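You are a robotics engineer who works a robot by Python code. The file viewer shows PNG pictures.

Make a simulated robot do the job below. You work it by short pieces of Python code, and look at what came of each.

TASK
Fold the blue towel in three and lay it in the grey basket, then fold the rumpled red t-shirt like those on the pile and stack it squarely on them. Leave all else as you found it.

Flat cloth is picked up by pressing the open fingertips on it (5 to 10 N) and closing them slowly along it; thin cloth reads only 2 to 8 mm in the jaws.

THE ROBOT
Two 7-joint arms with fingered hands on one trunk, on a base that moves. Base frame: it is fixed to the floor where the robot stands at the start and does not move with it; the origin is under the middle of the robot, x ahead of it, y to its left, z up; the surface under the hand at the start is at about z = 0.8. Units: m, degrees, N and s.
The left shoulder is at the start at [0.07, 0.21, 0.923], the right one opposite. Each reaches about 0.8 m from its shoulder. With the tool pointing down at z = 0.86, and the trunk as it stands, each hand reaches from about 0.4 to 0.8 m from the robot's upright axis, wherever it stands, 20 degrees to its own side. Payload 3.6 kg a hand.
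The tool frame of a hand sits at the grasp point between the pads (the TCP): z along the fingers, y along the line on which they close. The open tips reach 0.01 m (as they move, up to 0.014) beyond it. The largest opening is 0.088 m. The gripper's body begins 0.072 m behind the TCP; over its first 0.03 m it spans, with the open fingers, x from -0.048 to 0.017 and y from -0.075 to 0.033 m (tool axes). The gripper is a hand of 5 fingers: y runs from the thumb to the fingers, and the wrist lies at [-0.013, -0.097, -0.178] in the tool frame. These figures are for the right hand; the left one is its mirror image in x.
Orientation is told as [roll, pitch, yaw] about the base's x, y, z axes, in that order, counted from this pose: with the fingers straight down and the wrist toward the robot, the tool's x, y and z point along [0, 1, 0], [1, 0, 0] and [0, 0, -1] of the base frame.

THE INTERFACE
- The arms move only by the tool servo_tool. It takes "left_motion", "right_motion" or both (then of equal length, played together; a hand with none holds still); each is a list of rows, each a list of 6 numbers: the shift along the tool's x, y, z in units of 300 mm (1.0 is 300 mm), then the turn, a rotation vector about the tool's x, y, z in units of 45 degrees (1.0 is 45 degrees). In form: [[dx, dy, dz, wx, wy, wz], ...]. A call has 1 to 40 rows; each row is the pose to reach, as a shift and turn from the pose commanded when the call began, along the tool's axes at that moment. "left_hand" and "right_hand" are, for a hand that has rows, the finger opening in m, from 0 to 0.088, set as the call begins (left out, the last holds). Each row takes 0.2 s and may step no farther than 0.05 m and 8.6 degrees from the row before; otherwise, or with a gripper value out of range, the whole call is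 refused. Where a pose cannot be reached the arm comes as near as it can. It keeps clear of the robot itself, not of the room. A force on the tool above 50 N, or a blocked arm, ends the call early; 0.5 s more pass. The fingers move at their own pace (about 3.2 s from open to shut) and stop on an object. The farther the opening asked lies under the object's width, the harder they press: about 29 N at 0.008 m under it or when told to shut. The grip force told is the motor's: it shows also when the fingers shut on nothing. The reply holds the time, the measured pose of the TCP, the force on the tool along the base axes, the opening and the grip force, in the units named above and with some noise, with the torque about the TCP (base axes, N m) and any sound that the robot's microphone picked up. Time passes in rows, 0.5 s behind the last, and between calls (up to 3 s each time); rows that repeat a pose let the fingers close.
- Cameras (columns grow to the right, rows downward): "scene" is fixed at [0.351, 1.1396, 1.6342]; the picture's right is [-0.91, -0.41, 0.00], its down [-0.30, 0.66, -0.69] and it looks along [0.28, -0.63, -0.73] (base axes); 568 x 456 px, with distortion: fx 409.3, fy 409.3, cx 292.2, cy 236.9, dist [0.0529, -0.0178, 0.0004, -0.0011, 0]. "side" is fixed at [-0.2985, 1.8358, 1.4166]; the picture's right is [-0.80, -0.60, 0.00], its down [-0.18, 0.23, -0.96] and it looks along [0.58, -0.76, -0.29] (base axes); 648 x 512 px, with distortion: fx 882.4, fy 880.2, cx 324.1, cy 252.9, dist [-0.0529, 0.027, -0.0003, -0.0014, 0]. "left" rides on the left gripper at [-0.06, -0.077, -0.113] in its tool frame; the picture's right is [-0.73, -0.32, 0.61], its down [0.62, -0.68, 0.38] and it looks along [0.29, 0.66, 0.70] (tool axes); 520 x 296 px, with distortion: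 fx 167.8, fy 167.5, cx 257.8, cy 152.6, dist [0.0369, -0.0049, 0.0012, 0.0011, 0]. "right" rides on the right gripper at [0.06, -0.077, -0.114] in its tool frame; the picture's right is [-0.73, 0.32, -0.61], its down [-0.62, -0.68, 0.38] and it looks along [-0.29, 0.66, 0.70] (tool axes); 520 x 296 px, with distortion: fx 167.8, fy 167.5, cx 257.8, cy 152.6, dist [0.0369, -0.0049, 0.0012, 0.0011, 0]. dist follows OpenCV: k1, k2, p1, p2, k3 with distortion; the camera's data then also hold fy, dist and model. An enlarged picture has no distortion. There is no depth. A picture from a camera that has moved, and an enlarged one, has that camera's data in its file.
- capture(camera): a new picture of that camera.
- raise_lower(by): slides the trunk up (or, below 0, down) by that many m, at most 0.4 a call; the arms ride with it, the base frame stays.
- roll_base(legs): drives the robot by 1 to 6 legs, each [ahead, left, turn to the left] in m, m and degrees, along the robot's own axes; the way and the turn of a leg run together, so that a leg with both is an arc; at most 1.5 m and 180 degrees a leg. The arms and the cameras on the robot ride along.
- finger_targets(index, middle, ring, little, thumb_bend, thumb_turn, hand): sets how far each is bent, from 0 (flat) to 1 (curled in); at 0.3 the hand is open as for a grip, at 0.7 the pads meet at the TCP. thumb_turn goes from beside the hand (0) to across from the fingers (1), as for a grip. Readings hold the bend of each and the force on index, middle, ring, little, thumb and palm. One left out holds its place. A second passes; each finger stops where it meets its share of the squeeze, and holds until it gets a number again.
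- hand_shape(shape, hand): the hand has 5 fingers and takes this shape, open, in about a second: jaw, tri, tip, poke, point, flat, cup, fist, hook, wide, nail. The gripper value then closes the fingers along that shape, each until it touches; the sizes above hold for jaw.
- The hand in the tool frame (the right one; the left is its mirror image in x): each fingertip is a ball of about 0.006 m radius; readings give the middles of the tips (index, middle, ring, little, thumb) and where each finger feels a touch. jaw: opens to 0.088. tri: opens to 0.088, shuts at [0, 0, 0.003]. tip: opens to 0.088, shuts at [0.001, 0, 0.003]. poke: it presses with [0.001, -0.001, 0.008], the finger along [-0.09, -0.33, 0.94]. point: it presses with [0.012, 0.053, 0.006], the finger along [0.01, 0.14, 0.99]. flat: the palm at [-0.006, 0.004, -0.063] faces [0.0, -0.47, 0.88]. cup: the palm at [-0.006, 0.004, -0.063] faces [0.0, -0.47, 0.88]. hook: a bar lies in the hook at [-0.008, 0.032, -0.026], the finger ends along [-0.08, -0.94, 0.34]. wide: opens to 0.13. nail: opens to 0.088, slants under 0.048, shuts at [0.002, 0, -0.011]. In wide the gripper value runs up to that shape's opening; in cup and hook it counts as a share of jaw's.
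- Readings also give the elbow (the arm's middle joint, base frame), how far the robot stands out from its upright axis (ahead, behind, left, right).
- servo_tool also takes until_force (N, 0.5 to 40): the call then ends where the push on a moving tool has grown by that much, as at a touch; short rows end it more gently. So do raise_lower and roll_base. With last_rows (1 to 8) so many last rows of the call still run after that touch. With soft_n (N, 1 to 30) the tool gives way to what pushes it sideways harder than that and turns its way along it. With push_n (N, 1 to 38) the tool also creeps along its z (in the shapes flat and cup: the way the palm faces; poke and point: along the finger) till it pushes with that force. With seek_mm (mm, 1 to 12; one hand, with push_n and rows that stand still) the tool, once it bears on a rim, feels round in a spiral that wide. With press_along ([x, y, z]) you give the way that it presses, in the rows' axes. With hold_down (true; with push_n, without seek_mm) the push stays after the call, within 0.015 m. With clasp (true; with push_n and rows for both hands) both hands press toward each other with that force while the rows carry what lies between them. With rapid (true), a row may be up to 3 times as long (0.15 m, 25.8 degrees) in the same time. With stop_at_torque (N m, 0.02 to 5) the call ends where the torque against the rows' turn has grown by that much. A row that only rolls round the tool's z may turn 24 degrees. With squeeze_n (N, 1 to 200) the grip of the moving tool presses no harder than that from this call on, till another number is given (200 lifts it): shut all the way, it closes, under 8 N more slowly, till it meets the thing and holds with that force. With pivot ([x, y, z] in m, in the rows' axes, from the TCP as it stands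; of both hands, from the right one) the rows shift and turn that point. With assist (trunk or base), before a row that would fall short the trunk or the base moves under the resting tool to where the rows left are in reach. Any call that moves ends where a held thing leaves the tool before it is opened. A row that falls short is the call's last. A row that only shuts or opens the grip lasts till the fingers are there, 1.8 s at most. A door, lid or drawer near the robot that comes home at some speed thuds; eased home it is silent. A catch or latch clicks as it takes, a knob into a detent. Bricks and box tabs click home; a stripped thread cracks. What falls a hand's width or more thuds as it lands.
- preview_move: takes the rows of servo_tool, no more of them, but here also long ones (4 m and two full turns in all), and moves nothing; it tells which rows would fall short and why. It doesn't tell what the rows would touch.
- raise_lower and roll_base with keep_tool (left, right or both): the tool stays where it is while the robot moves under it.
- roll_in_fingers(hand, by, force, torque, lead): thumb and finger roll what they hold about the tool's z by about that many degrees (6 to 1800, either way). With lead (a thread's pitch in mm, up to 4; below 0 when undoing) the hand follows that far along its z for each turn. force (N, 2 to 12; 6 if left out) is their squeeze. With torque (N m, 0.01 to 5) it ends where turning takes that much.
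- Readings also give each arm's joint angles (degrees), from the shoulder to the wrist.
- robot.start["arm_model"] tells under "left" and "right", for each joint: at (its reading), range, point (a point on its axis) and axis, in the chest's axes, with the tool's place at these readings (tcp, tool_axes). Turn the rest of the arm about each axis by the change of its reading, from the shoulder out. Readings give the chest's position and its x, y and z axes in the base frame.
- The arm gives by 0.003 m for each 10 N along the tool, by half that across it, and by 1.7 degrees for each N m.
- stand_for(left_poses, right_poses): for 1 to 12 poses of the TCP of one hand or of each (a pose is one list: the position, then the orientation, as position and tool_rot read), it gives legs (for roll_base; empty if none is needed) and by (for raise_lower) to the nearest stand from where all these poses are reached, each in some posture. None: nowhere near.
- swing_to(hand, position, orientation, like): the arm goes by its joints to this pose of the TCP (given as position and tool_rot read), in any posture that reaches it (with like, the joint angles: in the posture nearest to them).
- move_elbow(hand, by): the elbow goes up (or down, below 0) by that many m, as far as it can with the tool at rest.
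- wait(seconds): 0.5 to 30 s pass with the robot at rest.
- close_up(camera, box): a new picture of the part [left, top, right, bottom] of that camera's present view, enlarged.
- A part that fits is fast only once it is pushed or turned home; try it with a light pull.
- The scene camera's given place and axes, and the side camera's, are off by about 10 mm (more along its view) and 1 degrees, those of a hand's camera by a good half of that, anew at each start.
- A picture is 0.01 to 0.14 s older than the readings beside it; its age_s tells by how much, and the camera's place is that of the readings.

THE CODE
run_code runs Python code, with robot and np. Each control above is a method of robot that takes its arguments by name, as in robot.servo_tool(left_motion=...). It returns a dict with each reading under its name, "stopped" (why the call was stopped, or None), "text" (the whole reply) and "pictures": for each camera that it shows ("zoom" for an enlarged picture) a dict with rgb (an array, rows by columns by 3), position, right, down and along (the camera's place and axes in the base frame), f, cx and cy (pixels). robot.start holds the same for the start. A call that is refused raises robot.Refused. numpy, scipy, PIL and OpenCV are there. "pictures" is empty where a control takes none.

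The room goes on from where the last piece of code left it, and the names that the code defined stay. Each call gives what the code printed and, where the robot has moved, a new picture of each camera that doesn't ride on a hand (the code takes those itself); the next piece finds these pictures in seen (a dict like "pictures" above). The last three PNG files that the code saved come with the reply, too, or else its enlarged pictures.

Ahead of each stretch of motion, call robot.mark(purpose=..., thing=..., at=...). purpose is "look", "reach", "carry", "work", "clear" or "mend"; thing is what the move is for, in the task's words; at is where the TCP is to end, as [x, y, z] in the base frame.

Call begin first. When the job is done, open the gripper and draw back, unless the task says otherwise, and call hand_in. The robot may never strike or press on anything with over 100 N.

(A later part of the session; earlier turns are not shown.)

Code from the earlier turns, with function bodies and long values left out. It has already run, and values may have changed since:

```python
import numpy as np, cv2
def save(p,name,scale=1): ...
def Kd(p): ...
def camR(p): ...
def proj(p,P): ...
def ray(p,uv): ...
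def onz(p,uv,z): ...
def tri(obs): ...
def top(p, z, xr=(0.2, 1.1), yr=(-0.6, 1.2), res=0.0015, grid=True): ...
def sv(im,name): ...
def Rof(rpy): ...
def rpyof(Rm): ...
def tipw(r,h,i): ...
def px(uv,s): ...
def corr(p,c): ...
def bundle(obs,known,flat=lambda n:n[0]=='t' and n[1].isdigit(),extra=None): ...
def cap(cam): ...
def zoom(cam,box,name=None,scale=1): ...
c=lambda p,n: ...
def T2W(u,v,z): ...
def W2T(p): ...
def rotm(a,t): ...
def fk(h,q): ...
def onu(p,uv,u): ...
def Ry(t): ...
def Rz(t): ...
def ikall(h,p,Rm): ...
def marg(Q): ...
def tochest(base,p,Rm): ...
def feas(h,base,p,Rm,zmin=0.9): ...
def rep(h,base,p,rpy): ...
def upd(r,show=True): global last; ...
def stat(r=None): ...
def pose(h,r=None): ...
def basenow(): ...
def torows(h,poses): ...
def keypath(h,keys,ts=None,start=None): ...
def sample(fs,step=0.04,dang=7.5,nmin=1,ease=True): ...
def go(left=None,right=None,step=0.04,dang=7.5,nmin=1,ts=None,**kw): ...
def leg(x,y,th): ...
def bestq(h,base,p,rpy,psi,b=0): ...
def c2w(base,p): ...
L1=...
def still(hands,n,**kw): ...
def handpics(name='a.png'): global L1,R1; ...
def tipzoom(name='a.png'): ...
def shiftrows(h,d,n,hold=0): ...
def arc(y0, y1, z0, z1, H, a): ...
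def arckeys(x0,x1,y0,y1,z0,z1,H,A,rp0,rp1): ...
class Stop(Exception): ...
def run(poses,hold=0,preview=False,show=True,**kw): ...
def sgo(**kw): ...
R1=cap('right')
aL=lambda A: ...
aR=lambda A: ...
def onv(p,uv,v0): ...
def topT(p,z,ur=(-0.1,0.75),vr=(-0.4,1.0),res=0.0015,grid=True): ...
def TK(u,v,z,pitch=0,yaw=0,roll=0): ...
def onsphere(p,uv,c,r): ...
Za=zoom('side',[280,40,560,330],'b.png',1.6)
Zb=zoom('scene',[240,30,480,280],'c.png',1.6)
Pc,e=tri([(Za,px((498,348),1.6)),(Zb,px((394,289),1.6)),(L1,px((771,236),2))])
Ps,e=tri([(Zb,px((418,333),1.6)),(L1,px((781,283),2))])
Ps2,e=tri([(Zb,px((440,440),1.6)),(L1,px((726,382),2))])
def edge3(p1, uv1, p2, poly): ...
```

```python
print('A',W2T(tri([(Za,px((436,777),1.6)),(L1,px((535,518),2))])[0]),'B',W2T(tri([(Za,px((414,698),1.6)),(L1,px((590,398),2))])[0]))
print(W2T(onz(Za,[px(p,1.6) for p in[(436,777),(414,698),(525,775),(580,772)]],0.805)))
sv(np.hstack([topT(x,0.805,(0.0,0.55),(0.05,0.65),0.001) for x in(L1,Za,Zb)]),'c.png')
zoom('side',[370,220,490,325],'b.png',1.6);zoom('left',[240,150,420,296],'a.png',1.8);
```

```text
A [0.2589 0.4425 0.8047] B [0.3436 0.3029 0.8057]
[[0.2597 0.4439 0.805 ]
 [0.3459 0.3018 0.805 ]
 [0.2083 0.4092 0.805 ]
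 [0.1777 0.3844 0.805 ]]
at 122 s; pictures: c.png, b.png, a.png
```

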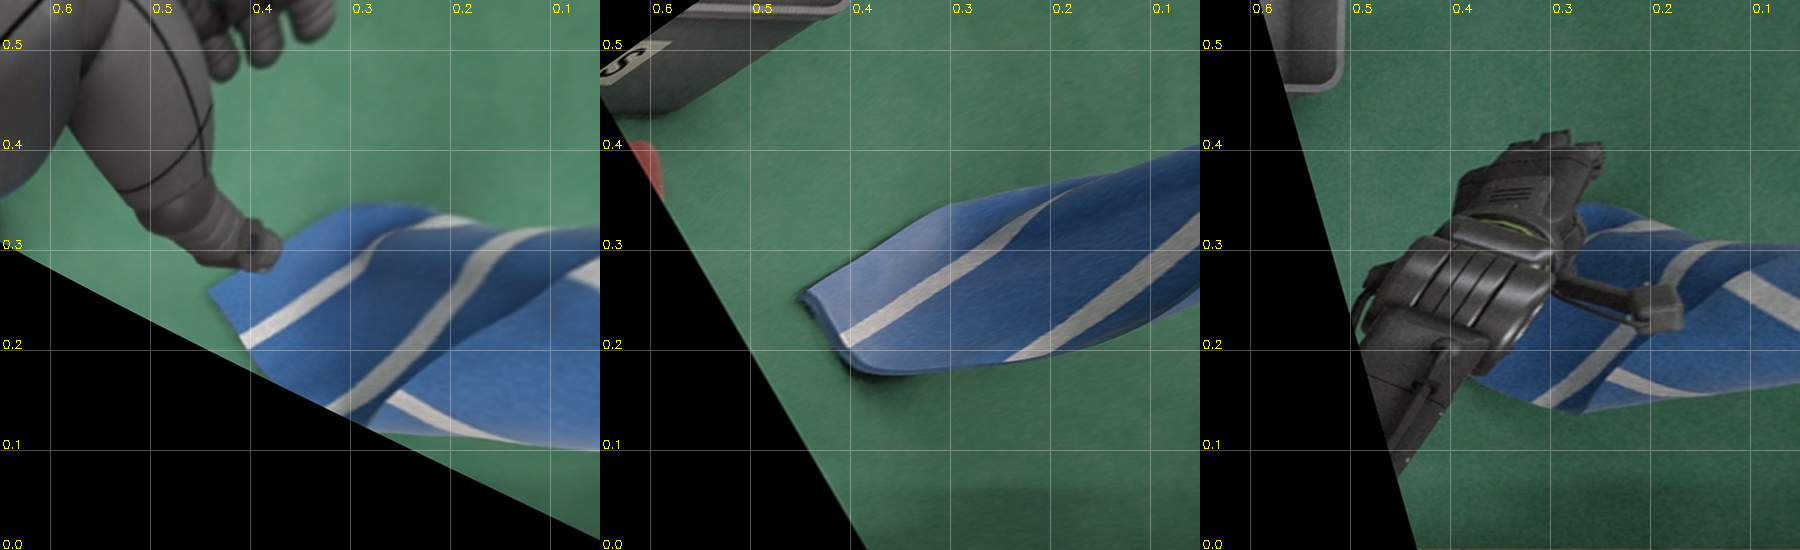

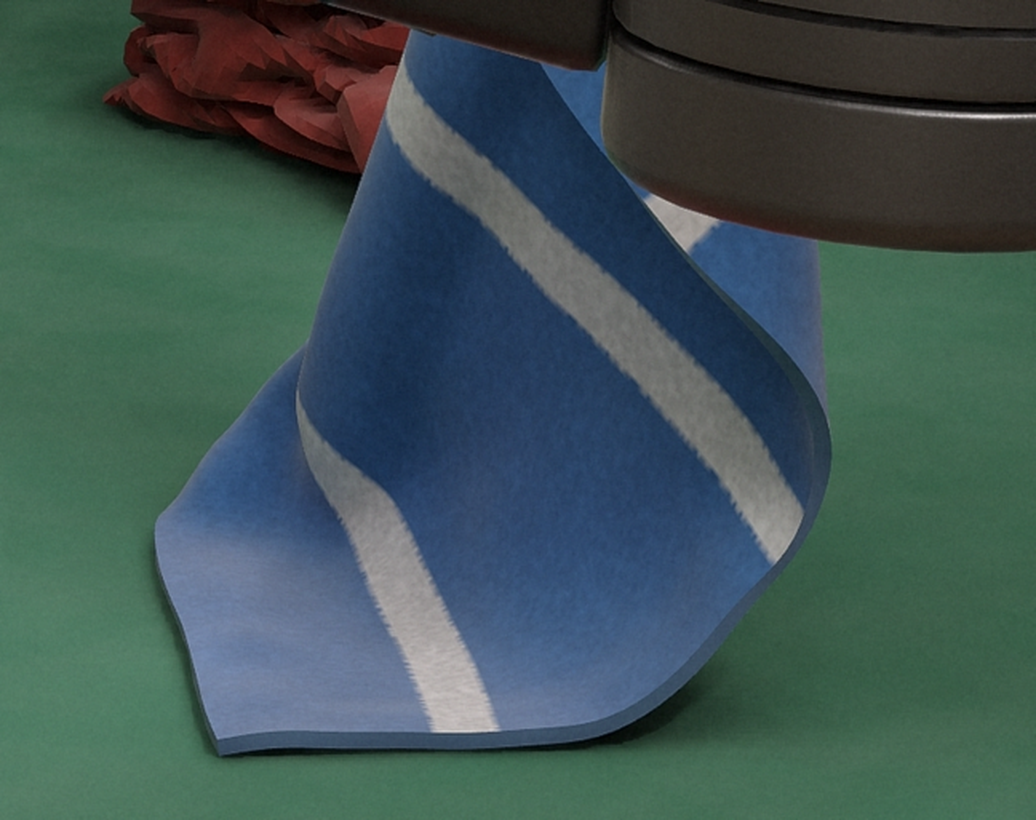

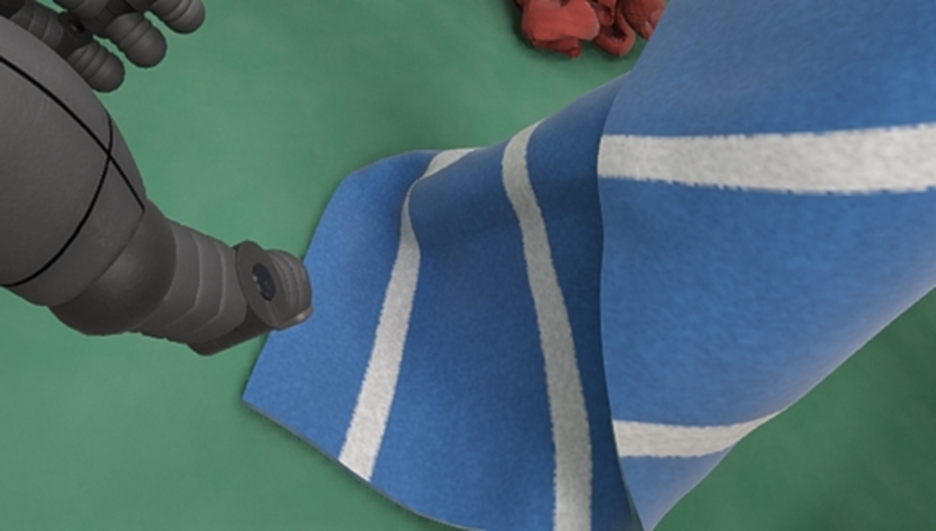

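```python
base=basenow()
for yaw in(0,15,30): print(yaw,rep('left',base,*TK(0.26,0.42,0.81,0,yaw)),'|',rep('right',base,*TK(0.37,0.22,0.81,0,yaw)))
sgo(right=[TK(0.20,0.20,1.15,-32,80),TK(0.14,0.08,0.98,-20,65),TK(0.09,-0.02,0.835,-12,60)],left=[TK(0.29,0.52,1.02,0,-8,-35),TK(0.29,0.50,0.98,0,-4,-15),TK(0.28,0.48,0.94,0,0,0)],step=0.035)
handpics()
Za=zoom('side',[340,180,600,370],'b.png',1.6);Zb=zoom('scene',[260,110,460,290])
sv(np.hstack([topT(x,0.805,(-0.05,0.55),(-0.15,0.6),0.001) for x in(L1,Zb)]),'c.png')
```

```text
0  b0[85..140]m20 b1[85..140]m20 q4=107 |  b0[40..135]m31 b1[40..135]m31 q4=83
15  b0[105..140]m16 b1[105..140]m16 q4=105 |  b0[29..135]m37 b1[35..135]m37 q4=82
30  b0[119..145]m12 b1[119..145]m12 q4=101 |  b0[25..135]m43 b1[70..135]m18 q4=78
17 rows: every row is in reach
t=126.3 stopped: None base [0.0309, 0.3228, 6.9] chest z 1.1129
  l [0.5561 0.5097 0.9406] [0.1, -0.2, 6.6] F [-0.2, 0.0, 0.0] op 0.0588 g 0.0 [0.1, 0.0, 0.0, 0.1, 0.0, 0.1] q [118, 37, -123, 112, 65, -58, 85] el [0.292, 0.732, 1.219]
  r [ 0.4252 -0.0117  0.8368] [0.2, -11.7, 66.8] F [0.4, 0.2, -0.2] op 0.0 g 28.9 [0.1, 0.1, 0.1, 0.0, 0.0, 0.1] q [70, 102, -97, 111, 140, -44, -85] el [0.126, -0.186, 1.122]
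  >> left joints allow a turn about the tool's z of: [120.0, -80.0] | right joints allow a turn about the tool's z of: [40.0, -60.0]
at 126 s; pictures: scene, side, a.png, b.png, c.png
```

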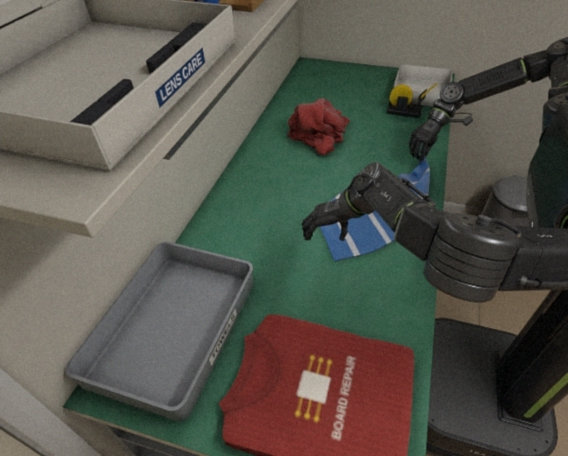

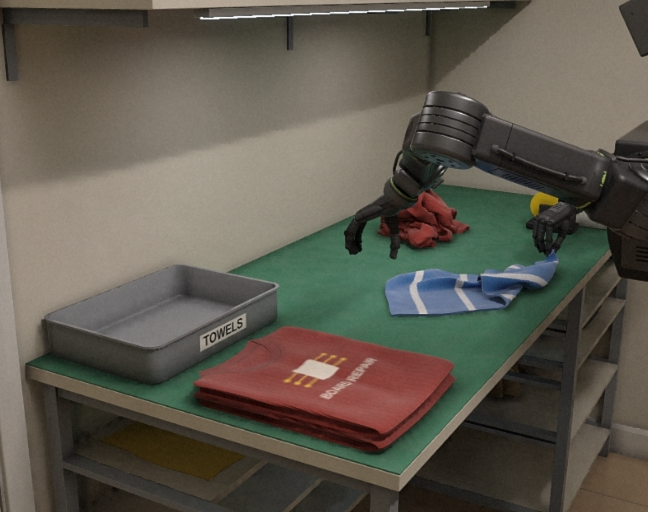

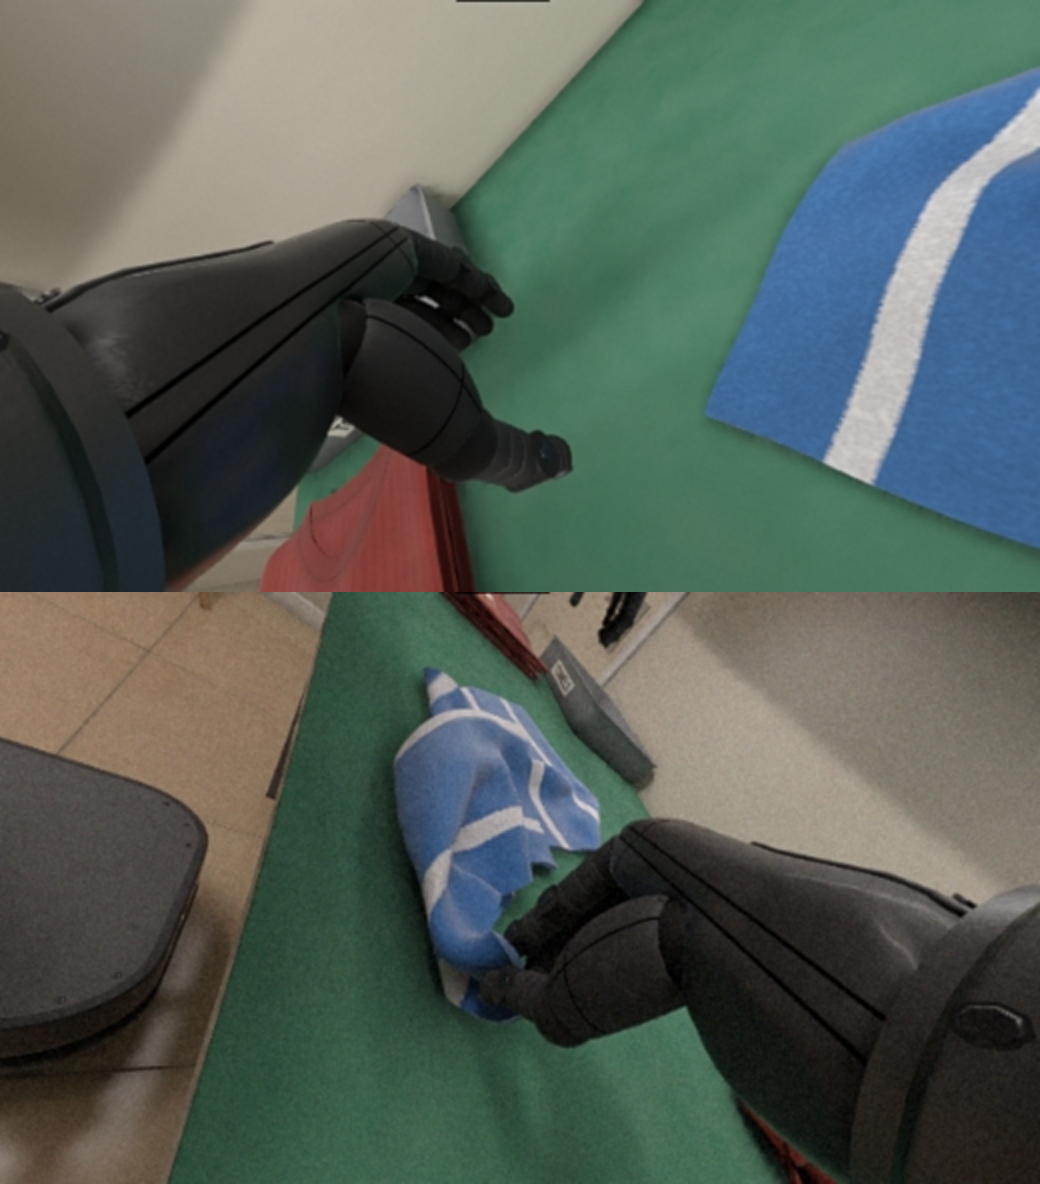

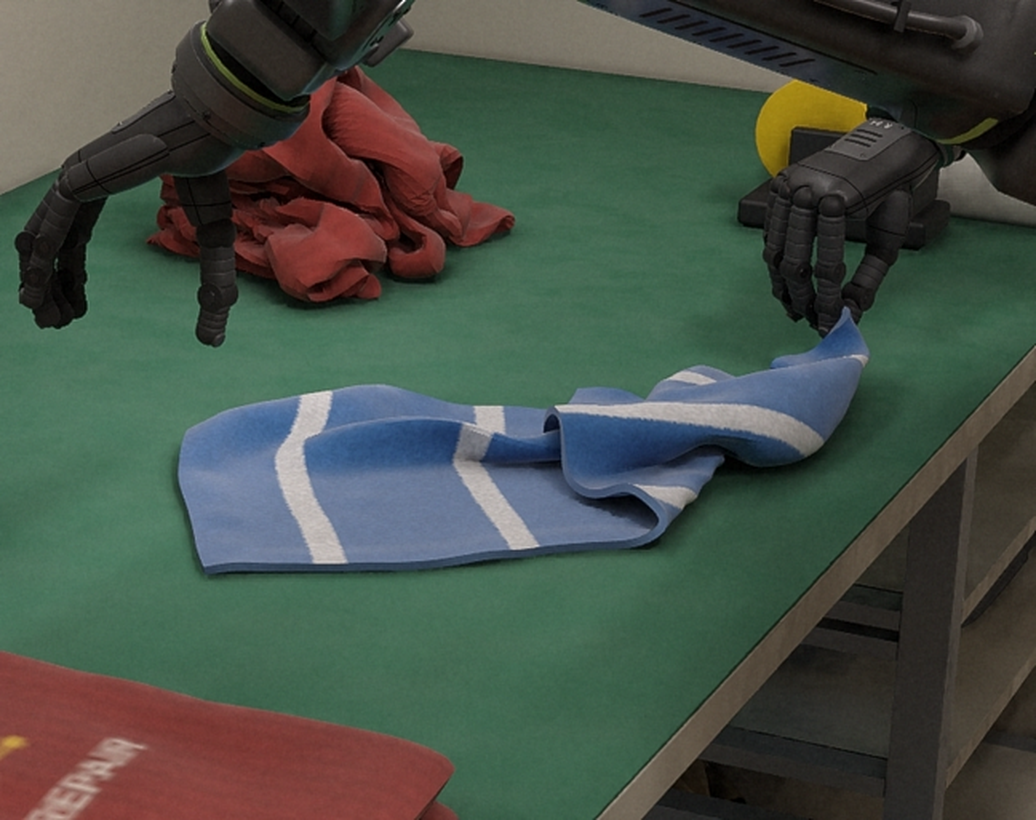

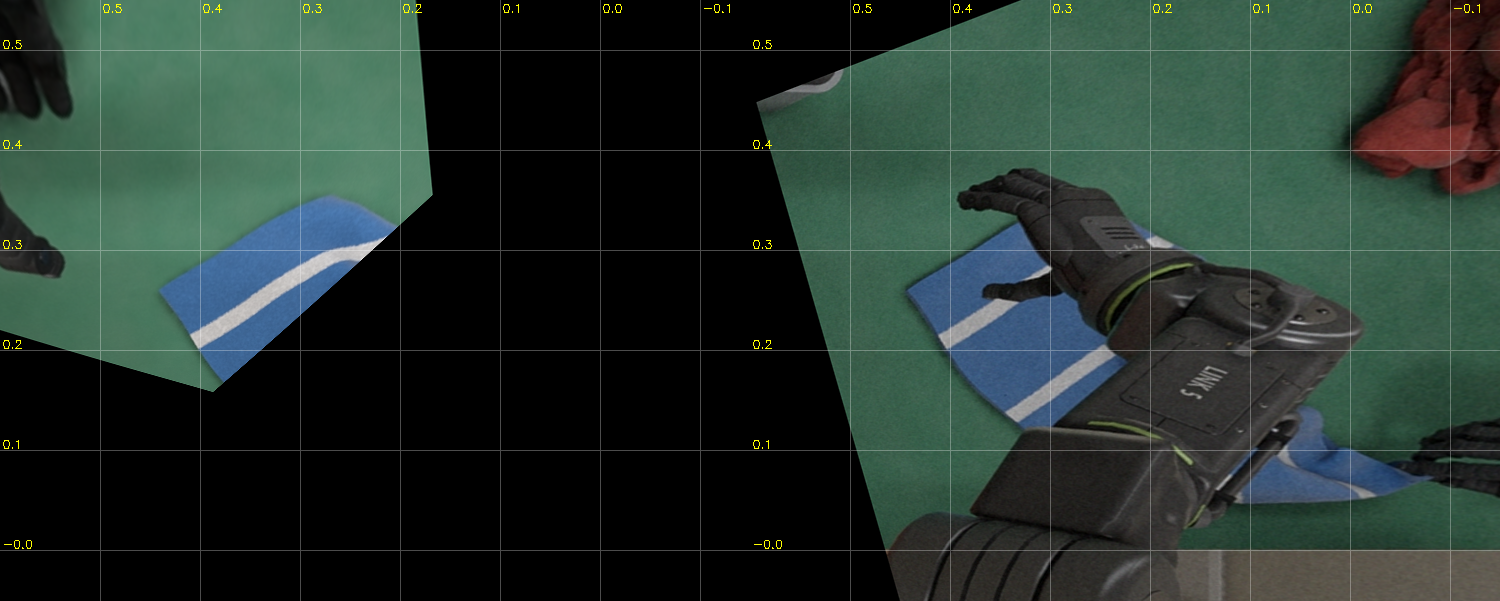

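```python
print(W2T(onz(R1,[px((600,213),2),px((600,256),2),px((597,222),2)],0.805)),W2T(onz(Za,[px((250,402),1.6),px((318,392),1.6),px((225,410),1.6)],0.806)))
run({'right':shiftrows('right',[0,0,0.002],6,0)},right_hand=0.046)
sgo(right=[TK(0.095,-0.025,0.885,-10,55),TK(0.24,0.09,0.92,-3,25),TK(0.325,0.17,0.89,0,10)],left=[TK(0.27,0.45,0.90,0,8),TK(0.265,0.425,0.86,0,15)],ts=None,step=0.04,left_hand=0.046)
handpics()
Zb=zoom('scene',[260,110,460,290])
sv(np.hstack([topT(x,0.805,(0.1,0.5),(0.05,0.55),0.0008) for x in(L1,R1,Zb)]),'c.png')
```

```text
[[0.389  0.3022 0.805 ]
 [0.3174 0.1779 0.805 ]
 [0.3595 0.2643 0.805 ]] [[0.3479 0.1996 0.806 ]
 [0.3225 0.1636 0.806 ]
 [0.3539 0.2197 0.806 ]]
t=128.5 stopped: None base [0.0309, 0.3228, 6.9] chest z 1.1129
  l [0.5557 0.5098 0.94  ] [0.1, -0.2, 6.6] F [-0.2, -0.2, 0.0] op 0.0588 g 0.0 [0.0, 0.1, 0.0, 0.0, 0.0, 0.1] q [118, 37, -123, 113, 65, -58, 85] el [0.292, 0.732, 1.219]
  r [ 0.4249 -0.0121  0.838 ] [0.3, -11.7, 66.8] F [0.4, -0.1, 0.0] op 0.0459 g 0.0 [0.0, 0.1, 0.0, 0.0, 0.0, 0.0] q [70, 102, -96, 112, 140, -44, -85] el [0.125, -0.186, 1.123]
  >> right joints allow a turn about the tool's z of: [40.0, -60.0]
11 rows: every row is in reach
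t=131.5 stopped: None base [0.0309, 0.3228, 6.9] chest z 1.1116
  l [0.5481 0.4533 0.8602] [0.1, 0.1, 21.7] F [0.3, 0.2, 0.1] op 0.0456 g 0.1 [0.0, 0.1, 0.0, 0.0, 0.0, 0.0] q [106, 22, -123, 108, 58, -70, 112] el [0.349, 0.666, 1.179]
  r [0.6371 0.2074 0.8916] [-0.2, 0.0, 16.7] F [-0.2, 0.5, -0.3] op 0.0462 g 0.1 [0.1, 0.1, 0.0, 0.0, 0.1, 0.1] q [71, 48, -72, 102, 53, -68, 45] el [0.364, -0.061, 1.048]
  >> left joints allow a turn about the tool's z of: [60.0, -80.0] | right joints allow a turn about the tool's z of: [100.0, -90.0]
at 131 s; pictures: scene, side, a.png, c.png
```

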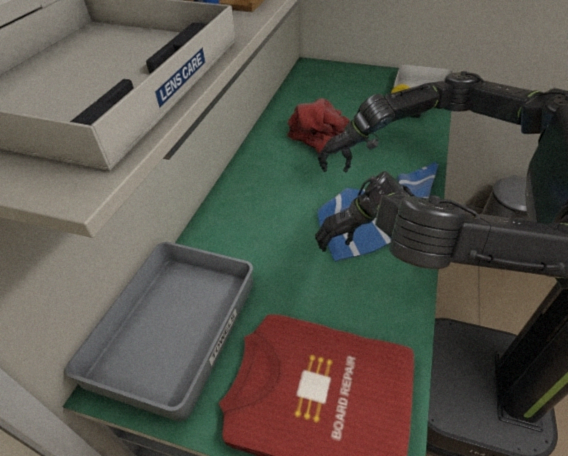

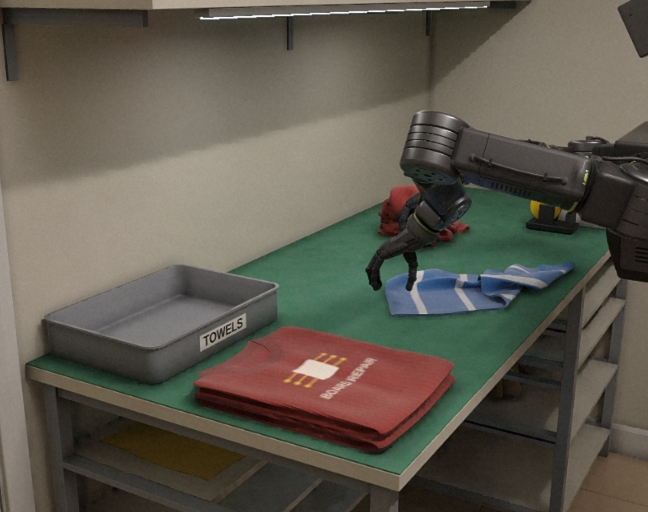

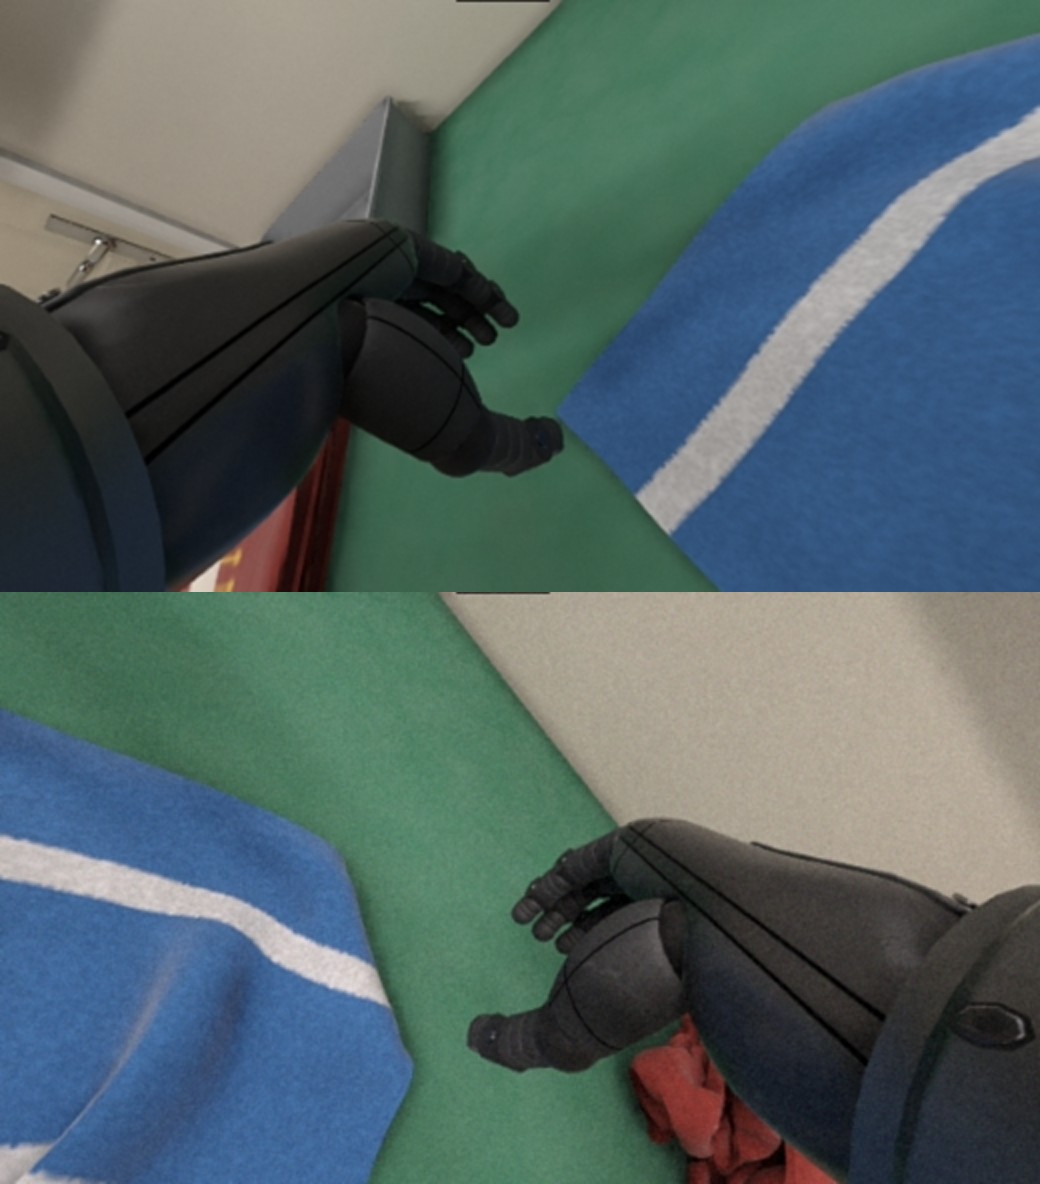

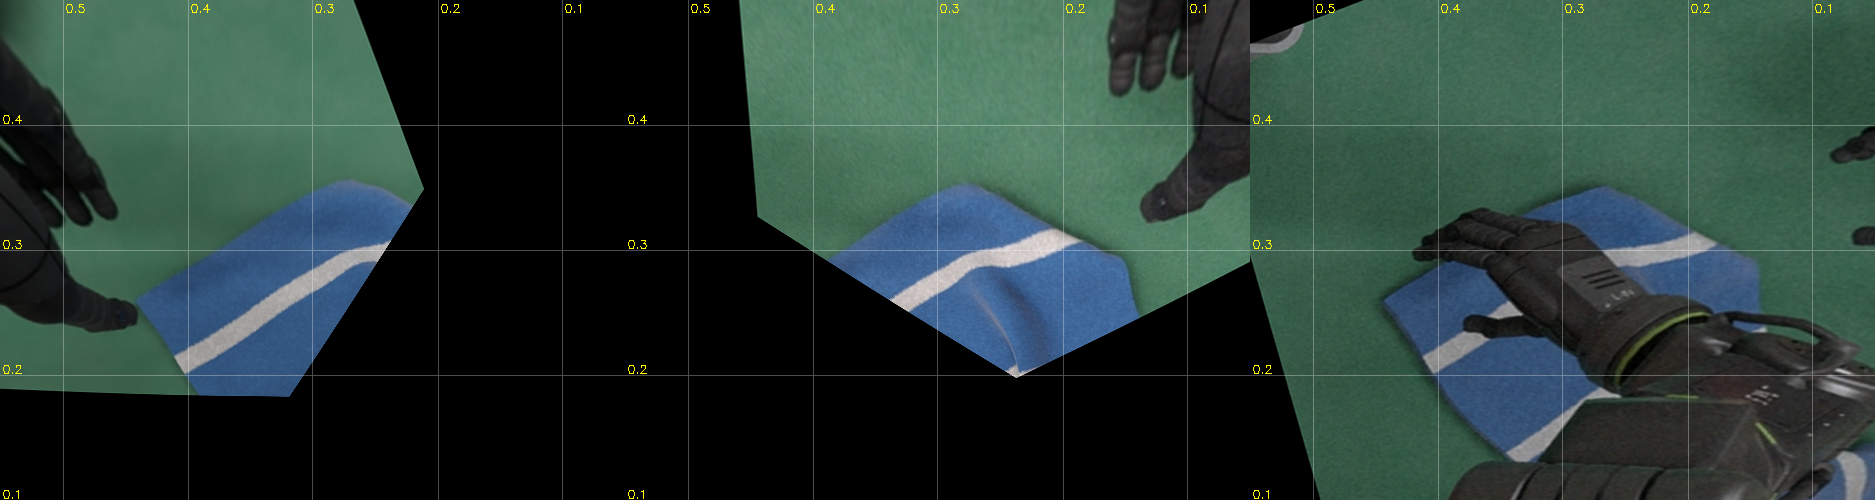

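```python
sgo(right=[TK(0.317,0.205,0.85,4,-12),TK(0.313,0.214,0.818,5,-20)],left=[TK(0.265,0.45,0.865,0,0),TK(0.265,0.47,0.87,0,-10)],step=0.025,right_hand=0.04)
run({'right':shiftrows('right',[0,0,-0.003],2,2)},push_n=6)
run({'right':shiftrows('right',[0,0,0],8,0)},push_n=6,right_hand=0.0)
sgo(right=[TK(0.318,0.21,0.85,0,-20),TK(0.335,0.20,0.905,-10,-15)],step=0.025)
handpics()
Za=zoom('side',[340,180,600,370],'b.png',1.6);Zb=zoom('scene',[260,110,460,290],'c.png',1.6)
```

```text
6 rows: every row is in reach
t=133.9 stopped: None base [0.0309, 0.3228, 6.9] chest z 1.1115
  l [0.5421 0.4981 0.87  ] [-0.1, 0.0, -3.2] F [0.1, -0.3, -0.1] op 0.0456 g 0.1 [0.1, 0.0, 0.1, 0.0, 0.0, 0.0] q [109, 38, -126, 114, 52, -51, 85] el [0.302, 0.737, 1.181]
  r [0.6199 0.2485 0.8173] [0.1, 4.7, -13.5] F [-0.1, 0.4, 0.2] op 0.0402 g 0.1 [0.0, 0.1, 0.0, 0.0, 0.0, 0.0] q [78, 36, -92, 96, 46, -78, 88] el [0.401, -0.002, 1.053]
  >> left joints allow a turn about the tool's z of: [30.0, -100.0] | right joints allow a turn about the tool's z of: [70.0, -130.0]
t=134.9 stopped: None base [0.0309, 0.3228, 6.9] chest z 1.1117
  l [0.5415 0.4982 0.8703] [-0.1, 0.0, -3.2] F [0.0, -0.2, -0.4] op 0.0456 g 0.0 [0.1, 0.0, 0.0, 0.0, 0.0, 0.0] q [109, 38, -126, 114, 52, -51, 85] el [0.303, 0.736, 1.181]
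  r [0.6197 0.2491 0.8119] [0.2, 4.6, -13.6] F [0.6, -1.0, 7.6] op 0.0405 g 0.0 [3.3, 0.3, 0.1, 0.1, 0.0, 0.1] q [77, 35, -93, 96, 45, -78, 88] el [0.401, -0.0, 1.05]
  >> left_mean force: [-0.02, -0.14, -0.27] | right_mean force: [0.57, -0.46, 6.13] | right_touch: [[0.0077, 0.0286, 0.0099], -, -, -, -] | right joints allow a turn about the tool's z of: [70.0, -130.0]
t=138.5 stopped: None base [0.0309, 0.3228, 6.9] chest z 1.1115
  l [0.5415 0.4985 0.8702] [-0.1, 0.0, -3.2] F [-0.1, -0.3, -0.4] op 0.0456 g 0.0 [0.1, 0.1, 0.0, 0.0, 0.1, 0.0] q [109, 38, -126, 114, 53, -51, 85] el [0.303, 0.736, 1.181]
  r [0.6186 0.25   0.8123] [0.2, 4.8, -13.5] F [-1.4, 1.5, 6.7] op 0.0 g 29.1 [0.1, 0.1, 0.1, 0.0, 0.0, 0.0] q [77, 35, -92, 96, 46, -78, 88] el [0.401, -0.0, 1.05]
  >> left_mean force: [-0.03, -0.13, -0.18] | right_mean force: [-2.25, 1.2, 6.41] | right joints allow a turn about the tool's z of: [70.0, -130.0]
5 rows: every row is in reach
t=140.1 stopped: None base [0.0309, 0.3228, 6.9] chest z 1.1093
  l [0.5428 0.4976 0.8702] [-0.1, 0.0, -3.2] F [0.5, -0.2, -0.2] op 0.0456 g 0.1 [0.0, 0.0, 0.1, 0.0, 0.1, 0.0] q [110, 38, -126, 114, 53, -51, 85] el [0.302, 0.736, 1.18]
  r [0.6445 0.237  0.903 ] [-0.3, -9.9, -8.0] F [-0.1, 0.6, -0.8] op 0.0 g 28.7 [0.0, 0.1, 0.1, 0.0, 0.0, 0.1] q [98, 39, -108, 105, 43, -73, 94] el [0.399, -0.017, 1.134]
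  >> right joints allow a turn about the tool's z of: [80.0, -60.0]
at 140 s; pictures: scene, side, a.png, b.png, c.png
```

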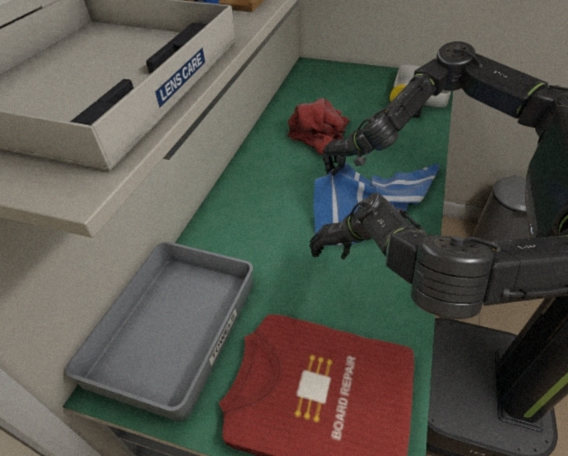

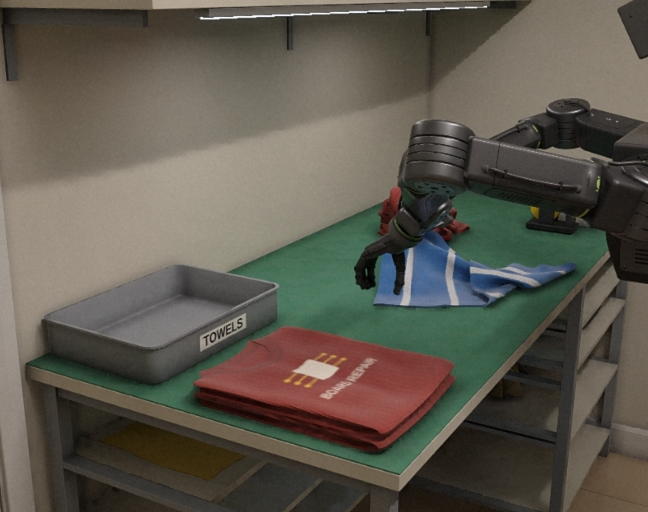

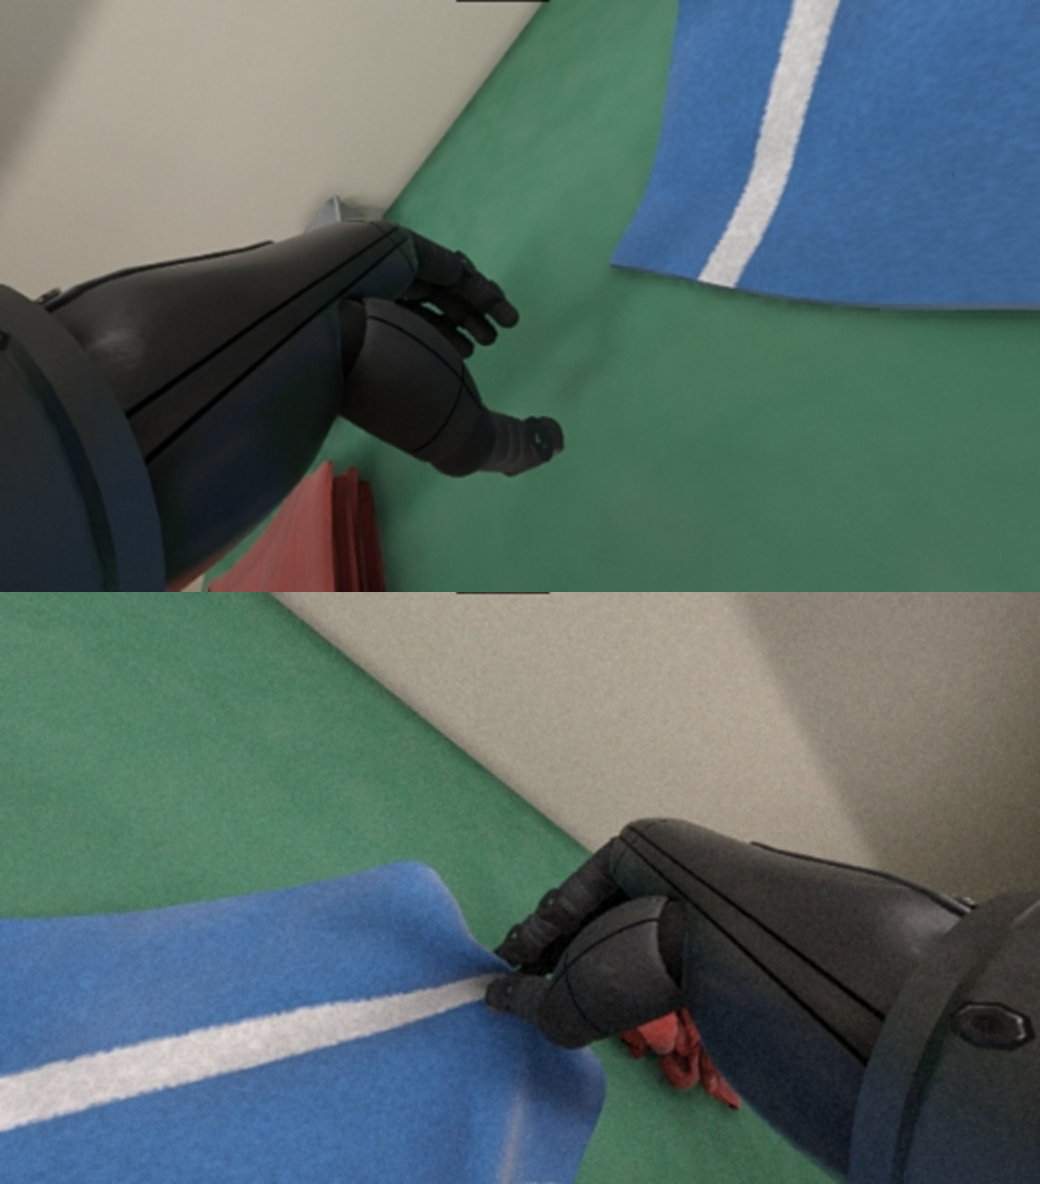

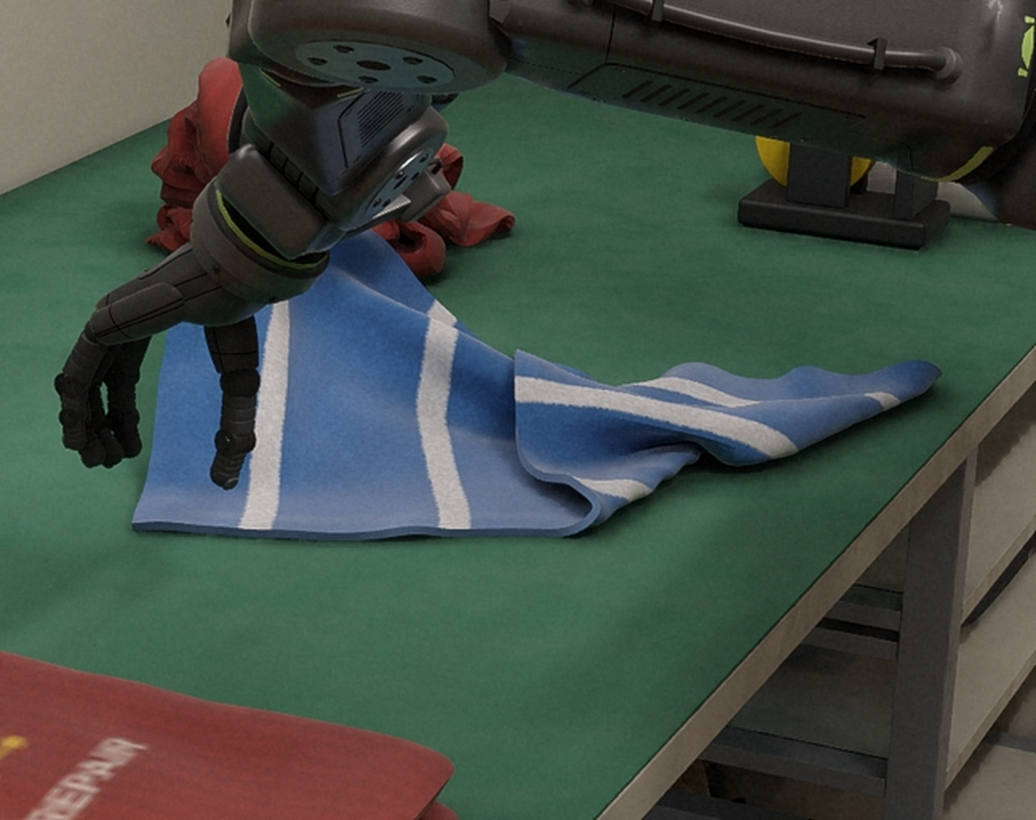

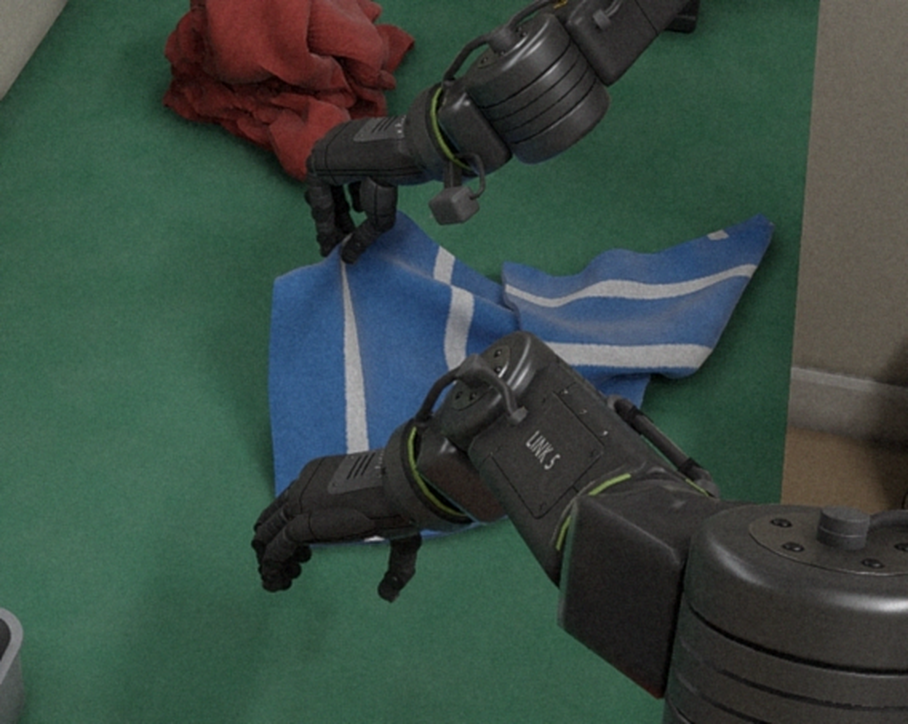

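```python
sgo(right=[TK(0.325,0.204,0.875,-18,-12),TK(0.295,0.215,0.845,-18,-8),TK(0.27,0.225,0.824,-12,-3)],step=0.02)
Zb=zoom('scene',[260,110,460,290],'b.png',1.6)
run({'right':shiftrows('right',[0,0,0.003],6,0)},right_hand=0.046)
sgo(right=[TK(0.275,0.22,0.86,-6,0),TK(0.31,0.195,0.875,0,10)],step=0.03)
handpics()
Zb=zoom('scene',[260,110,460,290])
sv(np.hstack([topT(x,0.805,(0.1,0.5),(0.05,0.55),0.0008) for x in(L1,R1,Zb)]),'c.png')
```

```text
7 rows: every row is in reach
t=142.3 stopped: None base [0.031, 0.3228, 6.9] chest z 1.1094
  l [0.5427 0.4975 0.8701] [0.0, 0.0, -3.2] F [0.2, -0.2, -0.4] op 0.0456 g 0.0 [0.1, 0.1, 0.0, 0.1, 0.0, 0.0] q [110, 38, -126, 114, 53, -51, 85] el [0.303, 0.736, 1.18]
  r [0.5764 0.2553 0.8259] [0.2, -12.3, 3.7] F [2.6, -0.9, 5.4] op 0.0 g 29.3 [0.1, 0.0, 0.0, 0.1, 0.1, 0.0] q [89, 42, -115, 118, 24, -70, 102] el [0.392, -0.031, 1.094]
  >> right joints allow a turn about the tool's z of: [90.0, -60.0]
t=146.0 stopped: None base [0.0309, 0.3228, 6.9] chest z 1.1093
  l [0.5422 0.4973 0.87  ] [-0.1, 0.0, -3.2] F [0.2, 0.1, 0.2] op 0.0456 g 0.0 [0.0, 0.1, 0.1, 0.0, 0.1, 0.0] q [110, 38, -126, 114, 53, -51, 85] el [0.303, 0.736, 1.18]
  r [0.5754 0.2556 0.8281] [0.2, -11.9, 3.8] F [0.6, -0.3, 4.2] op 0.0462 g 0.0 [0.1, 0.1, 0.0, 0.1, 0.0, 0.1] q [90, 42, -114, 118, 25, -70, 102] el [0.391, -0.032, 1.095]
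  >> right joints allow a turn about the tool's z of: [90.0, -60.0]
4 rows: every row is in reach
t=147.4 stopped: None base [0.0309, 0.3228, 6.9] chest z 1.109
  l [0.5423 0.4971 0.87  ] [0.0, 0.0, -3.2] F [0.0, 0.1, -0.2] op 0.0456 g 0.1 [0.0, 0.0, 0.0, 0.1, 0.0, 0.0] q [110, 38, -126, 114, 53, -51, 85] el [0.302, 0.736, 1.18]
  r [0.6194 0.2295 0.8744] [0.1, -0.3, 16.4] F [-0.1, 0.6, -0.3] op 0.0462 g 0.1 [0.1, 0.1, 0.0, 0.0, 0.0, 0.0] q [100, 46, -114, 105, 58, -51, 66] el [0.38, -0.049, 1.14]
  >> right joints allow a turn about the tool's z of: [100.0, -100.0]
at 147 s; pictures: scene, side, b.png, a.png, c.png
```

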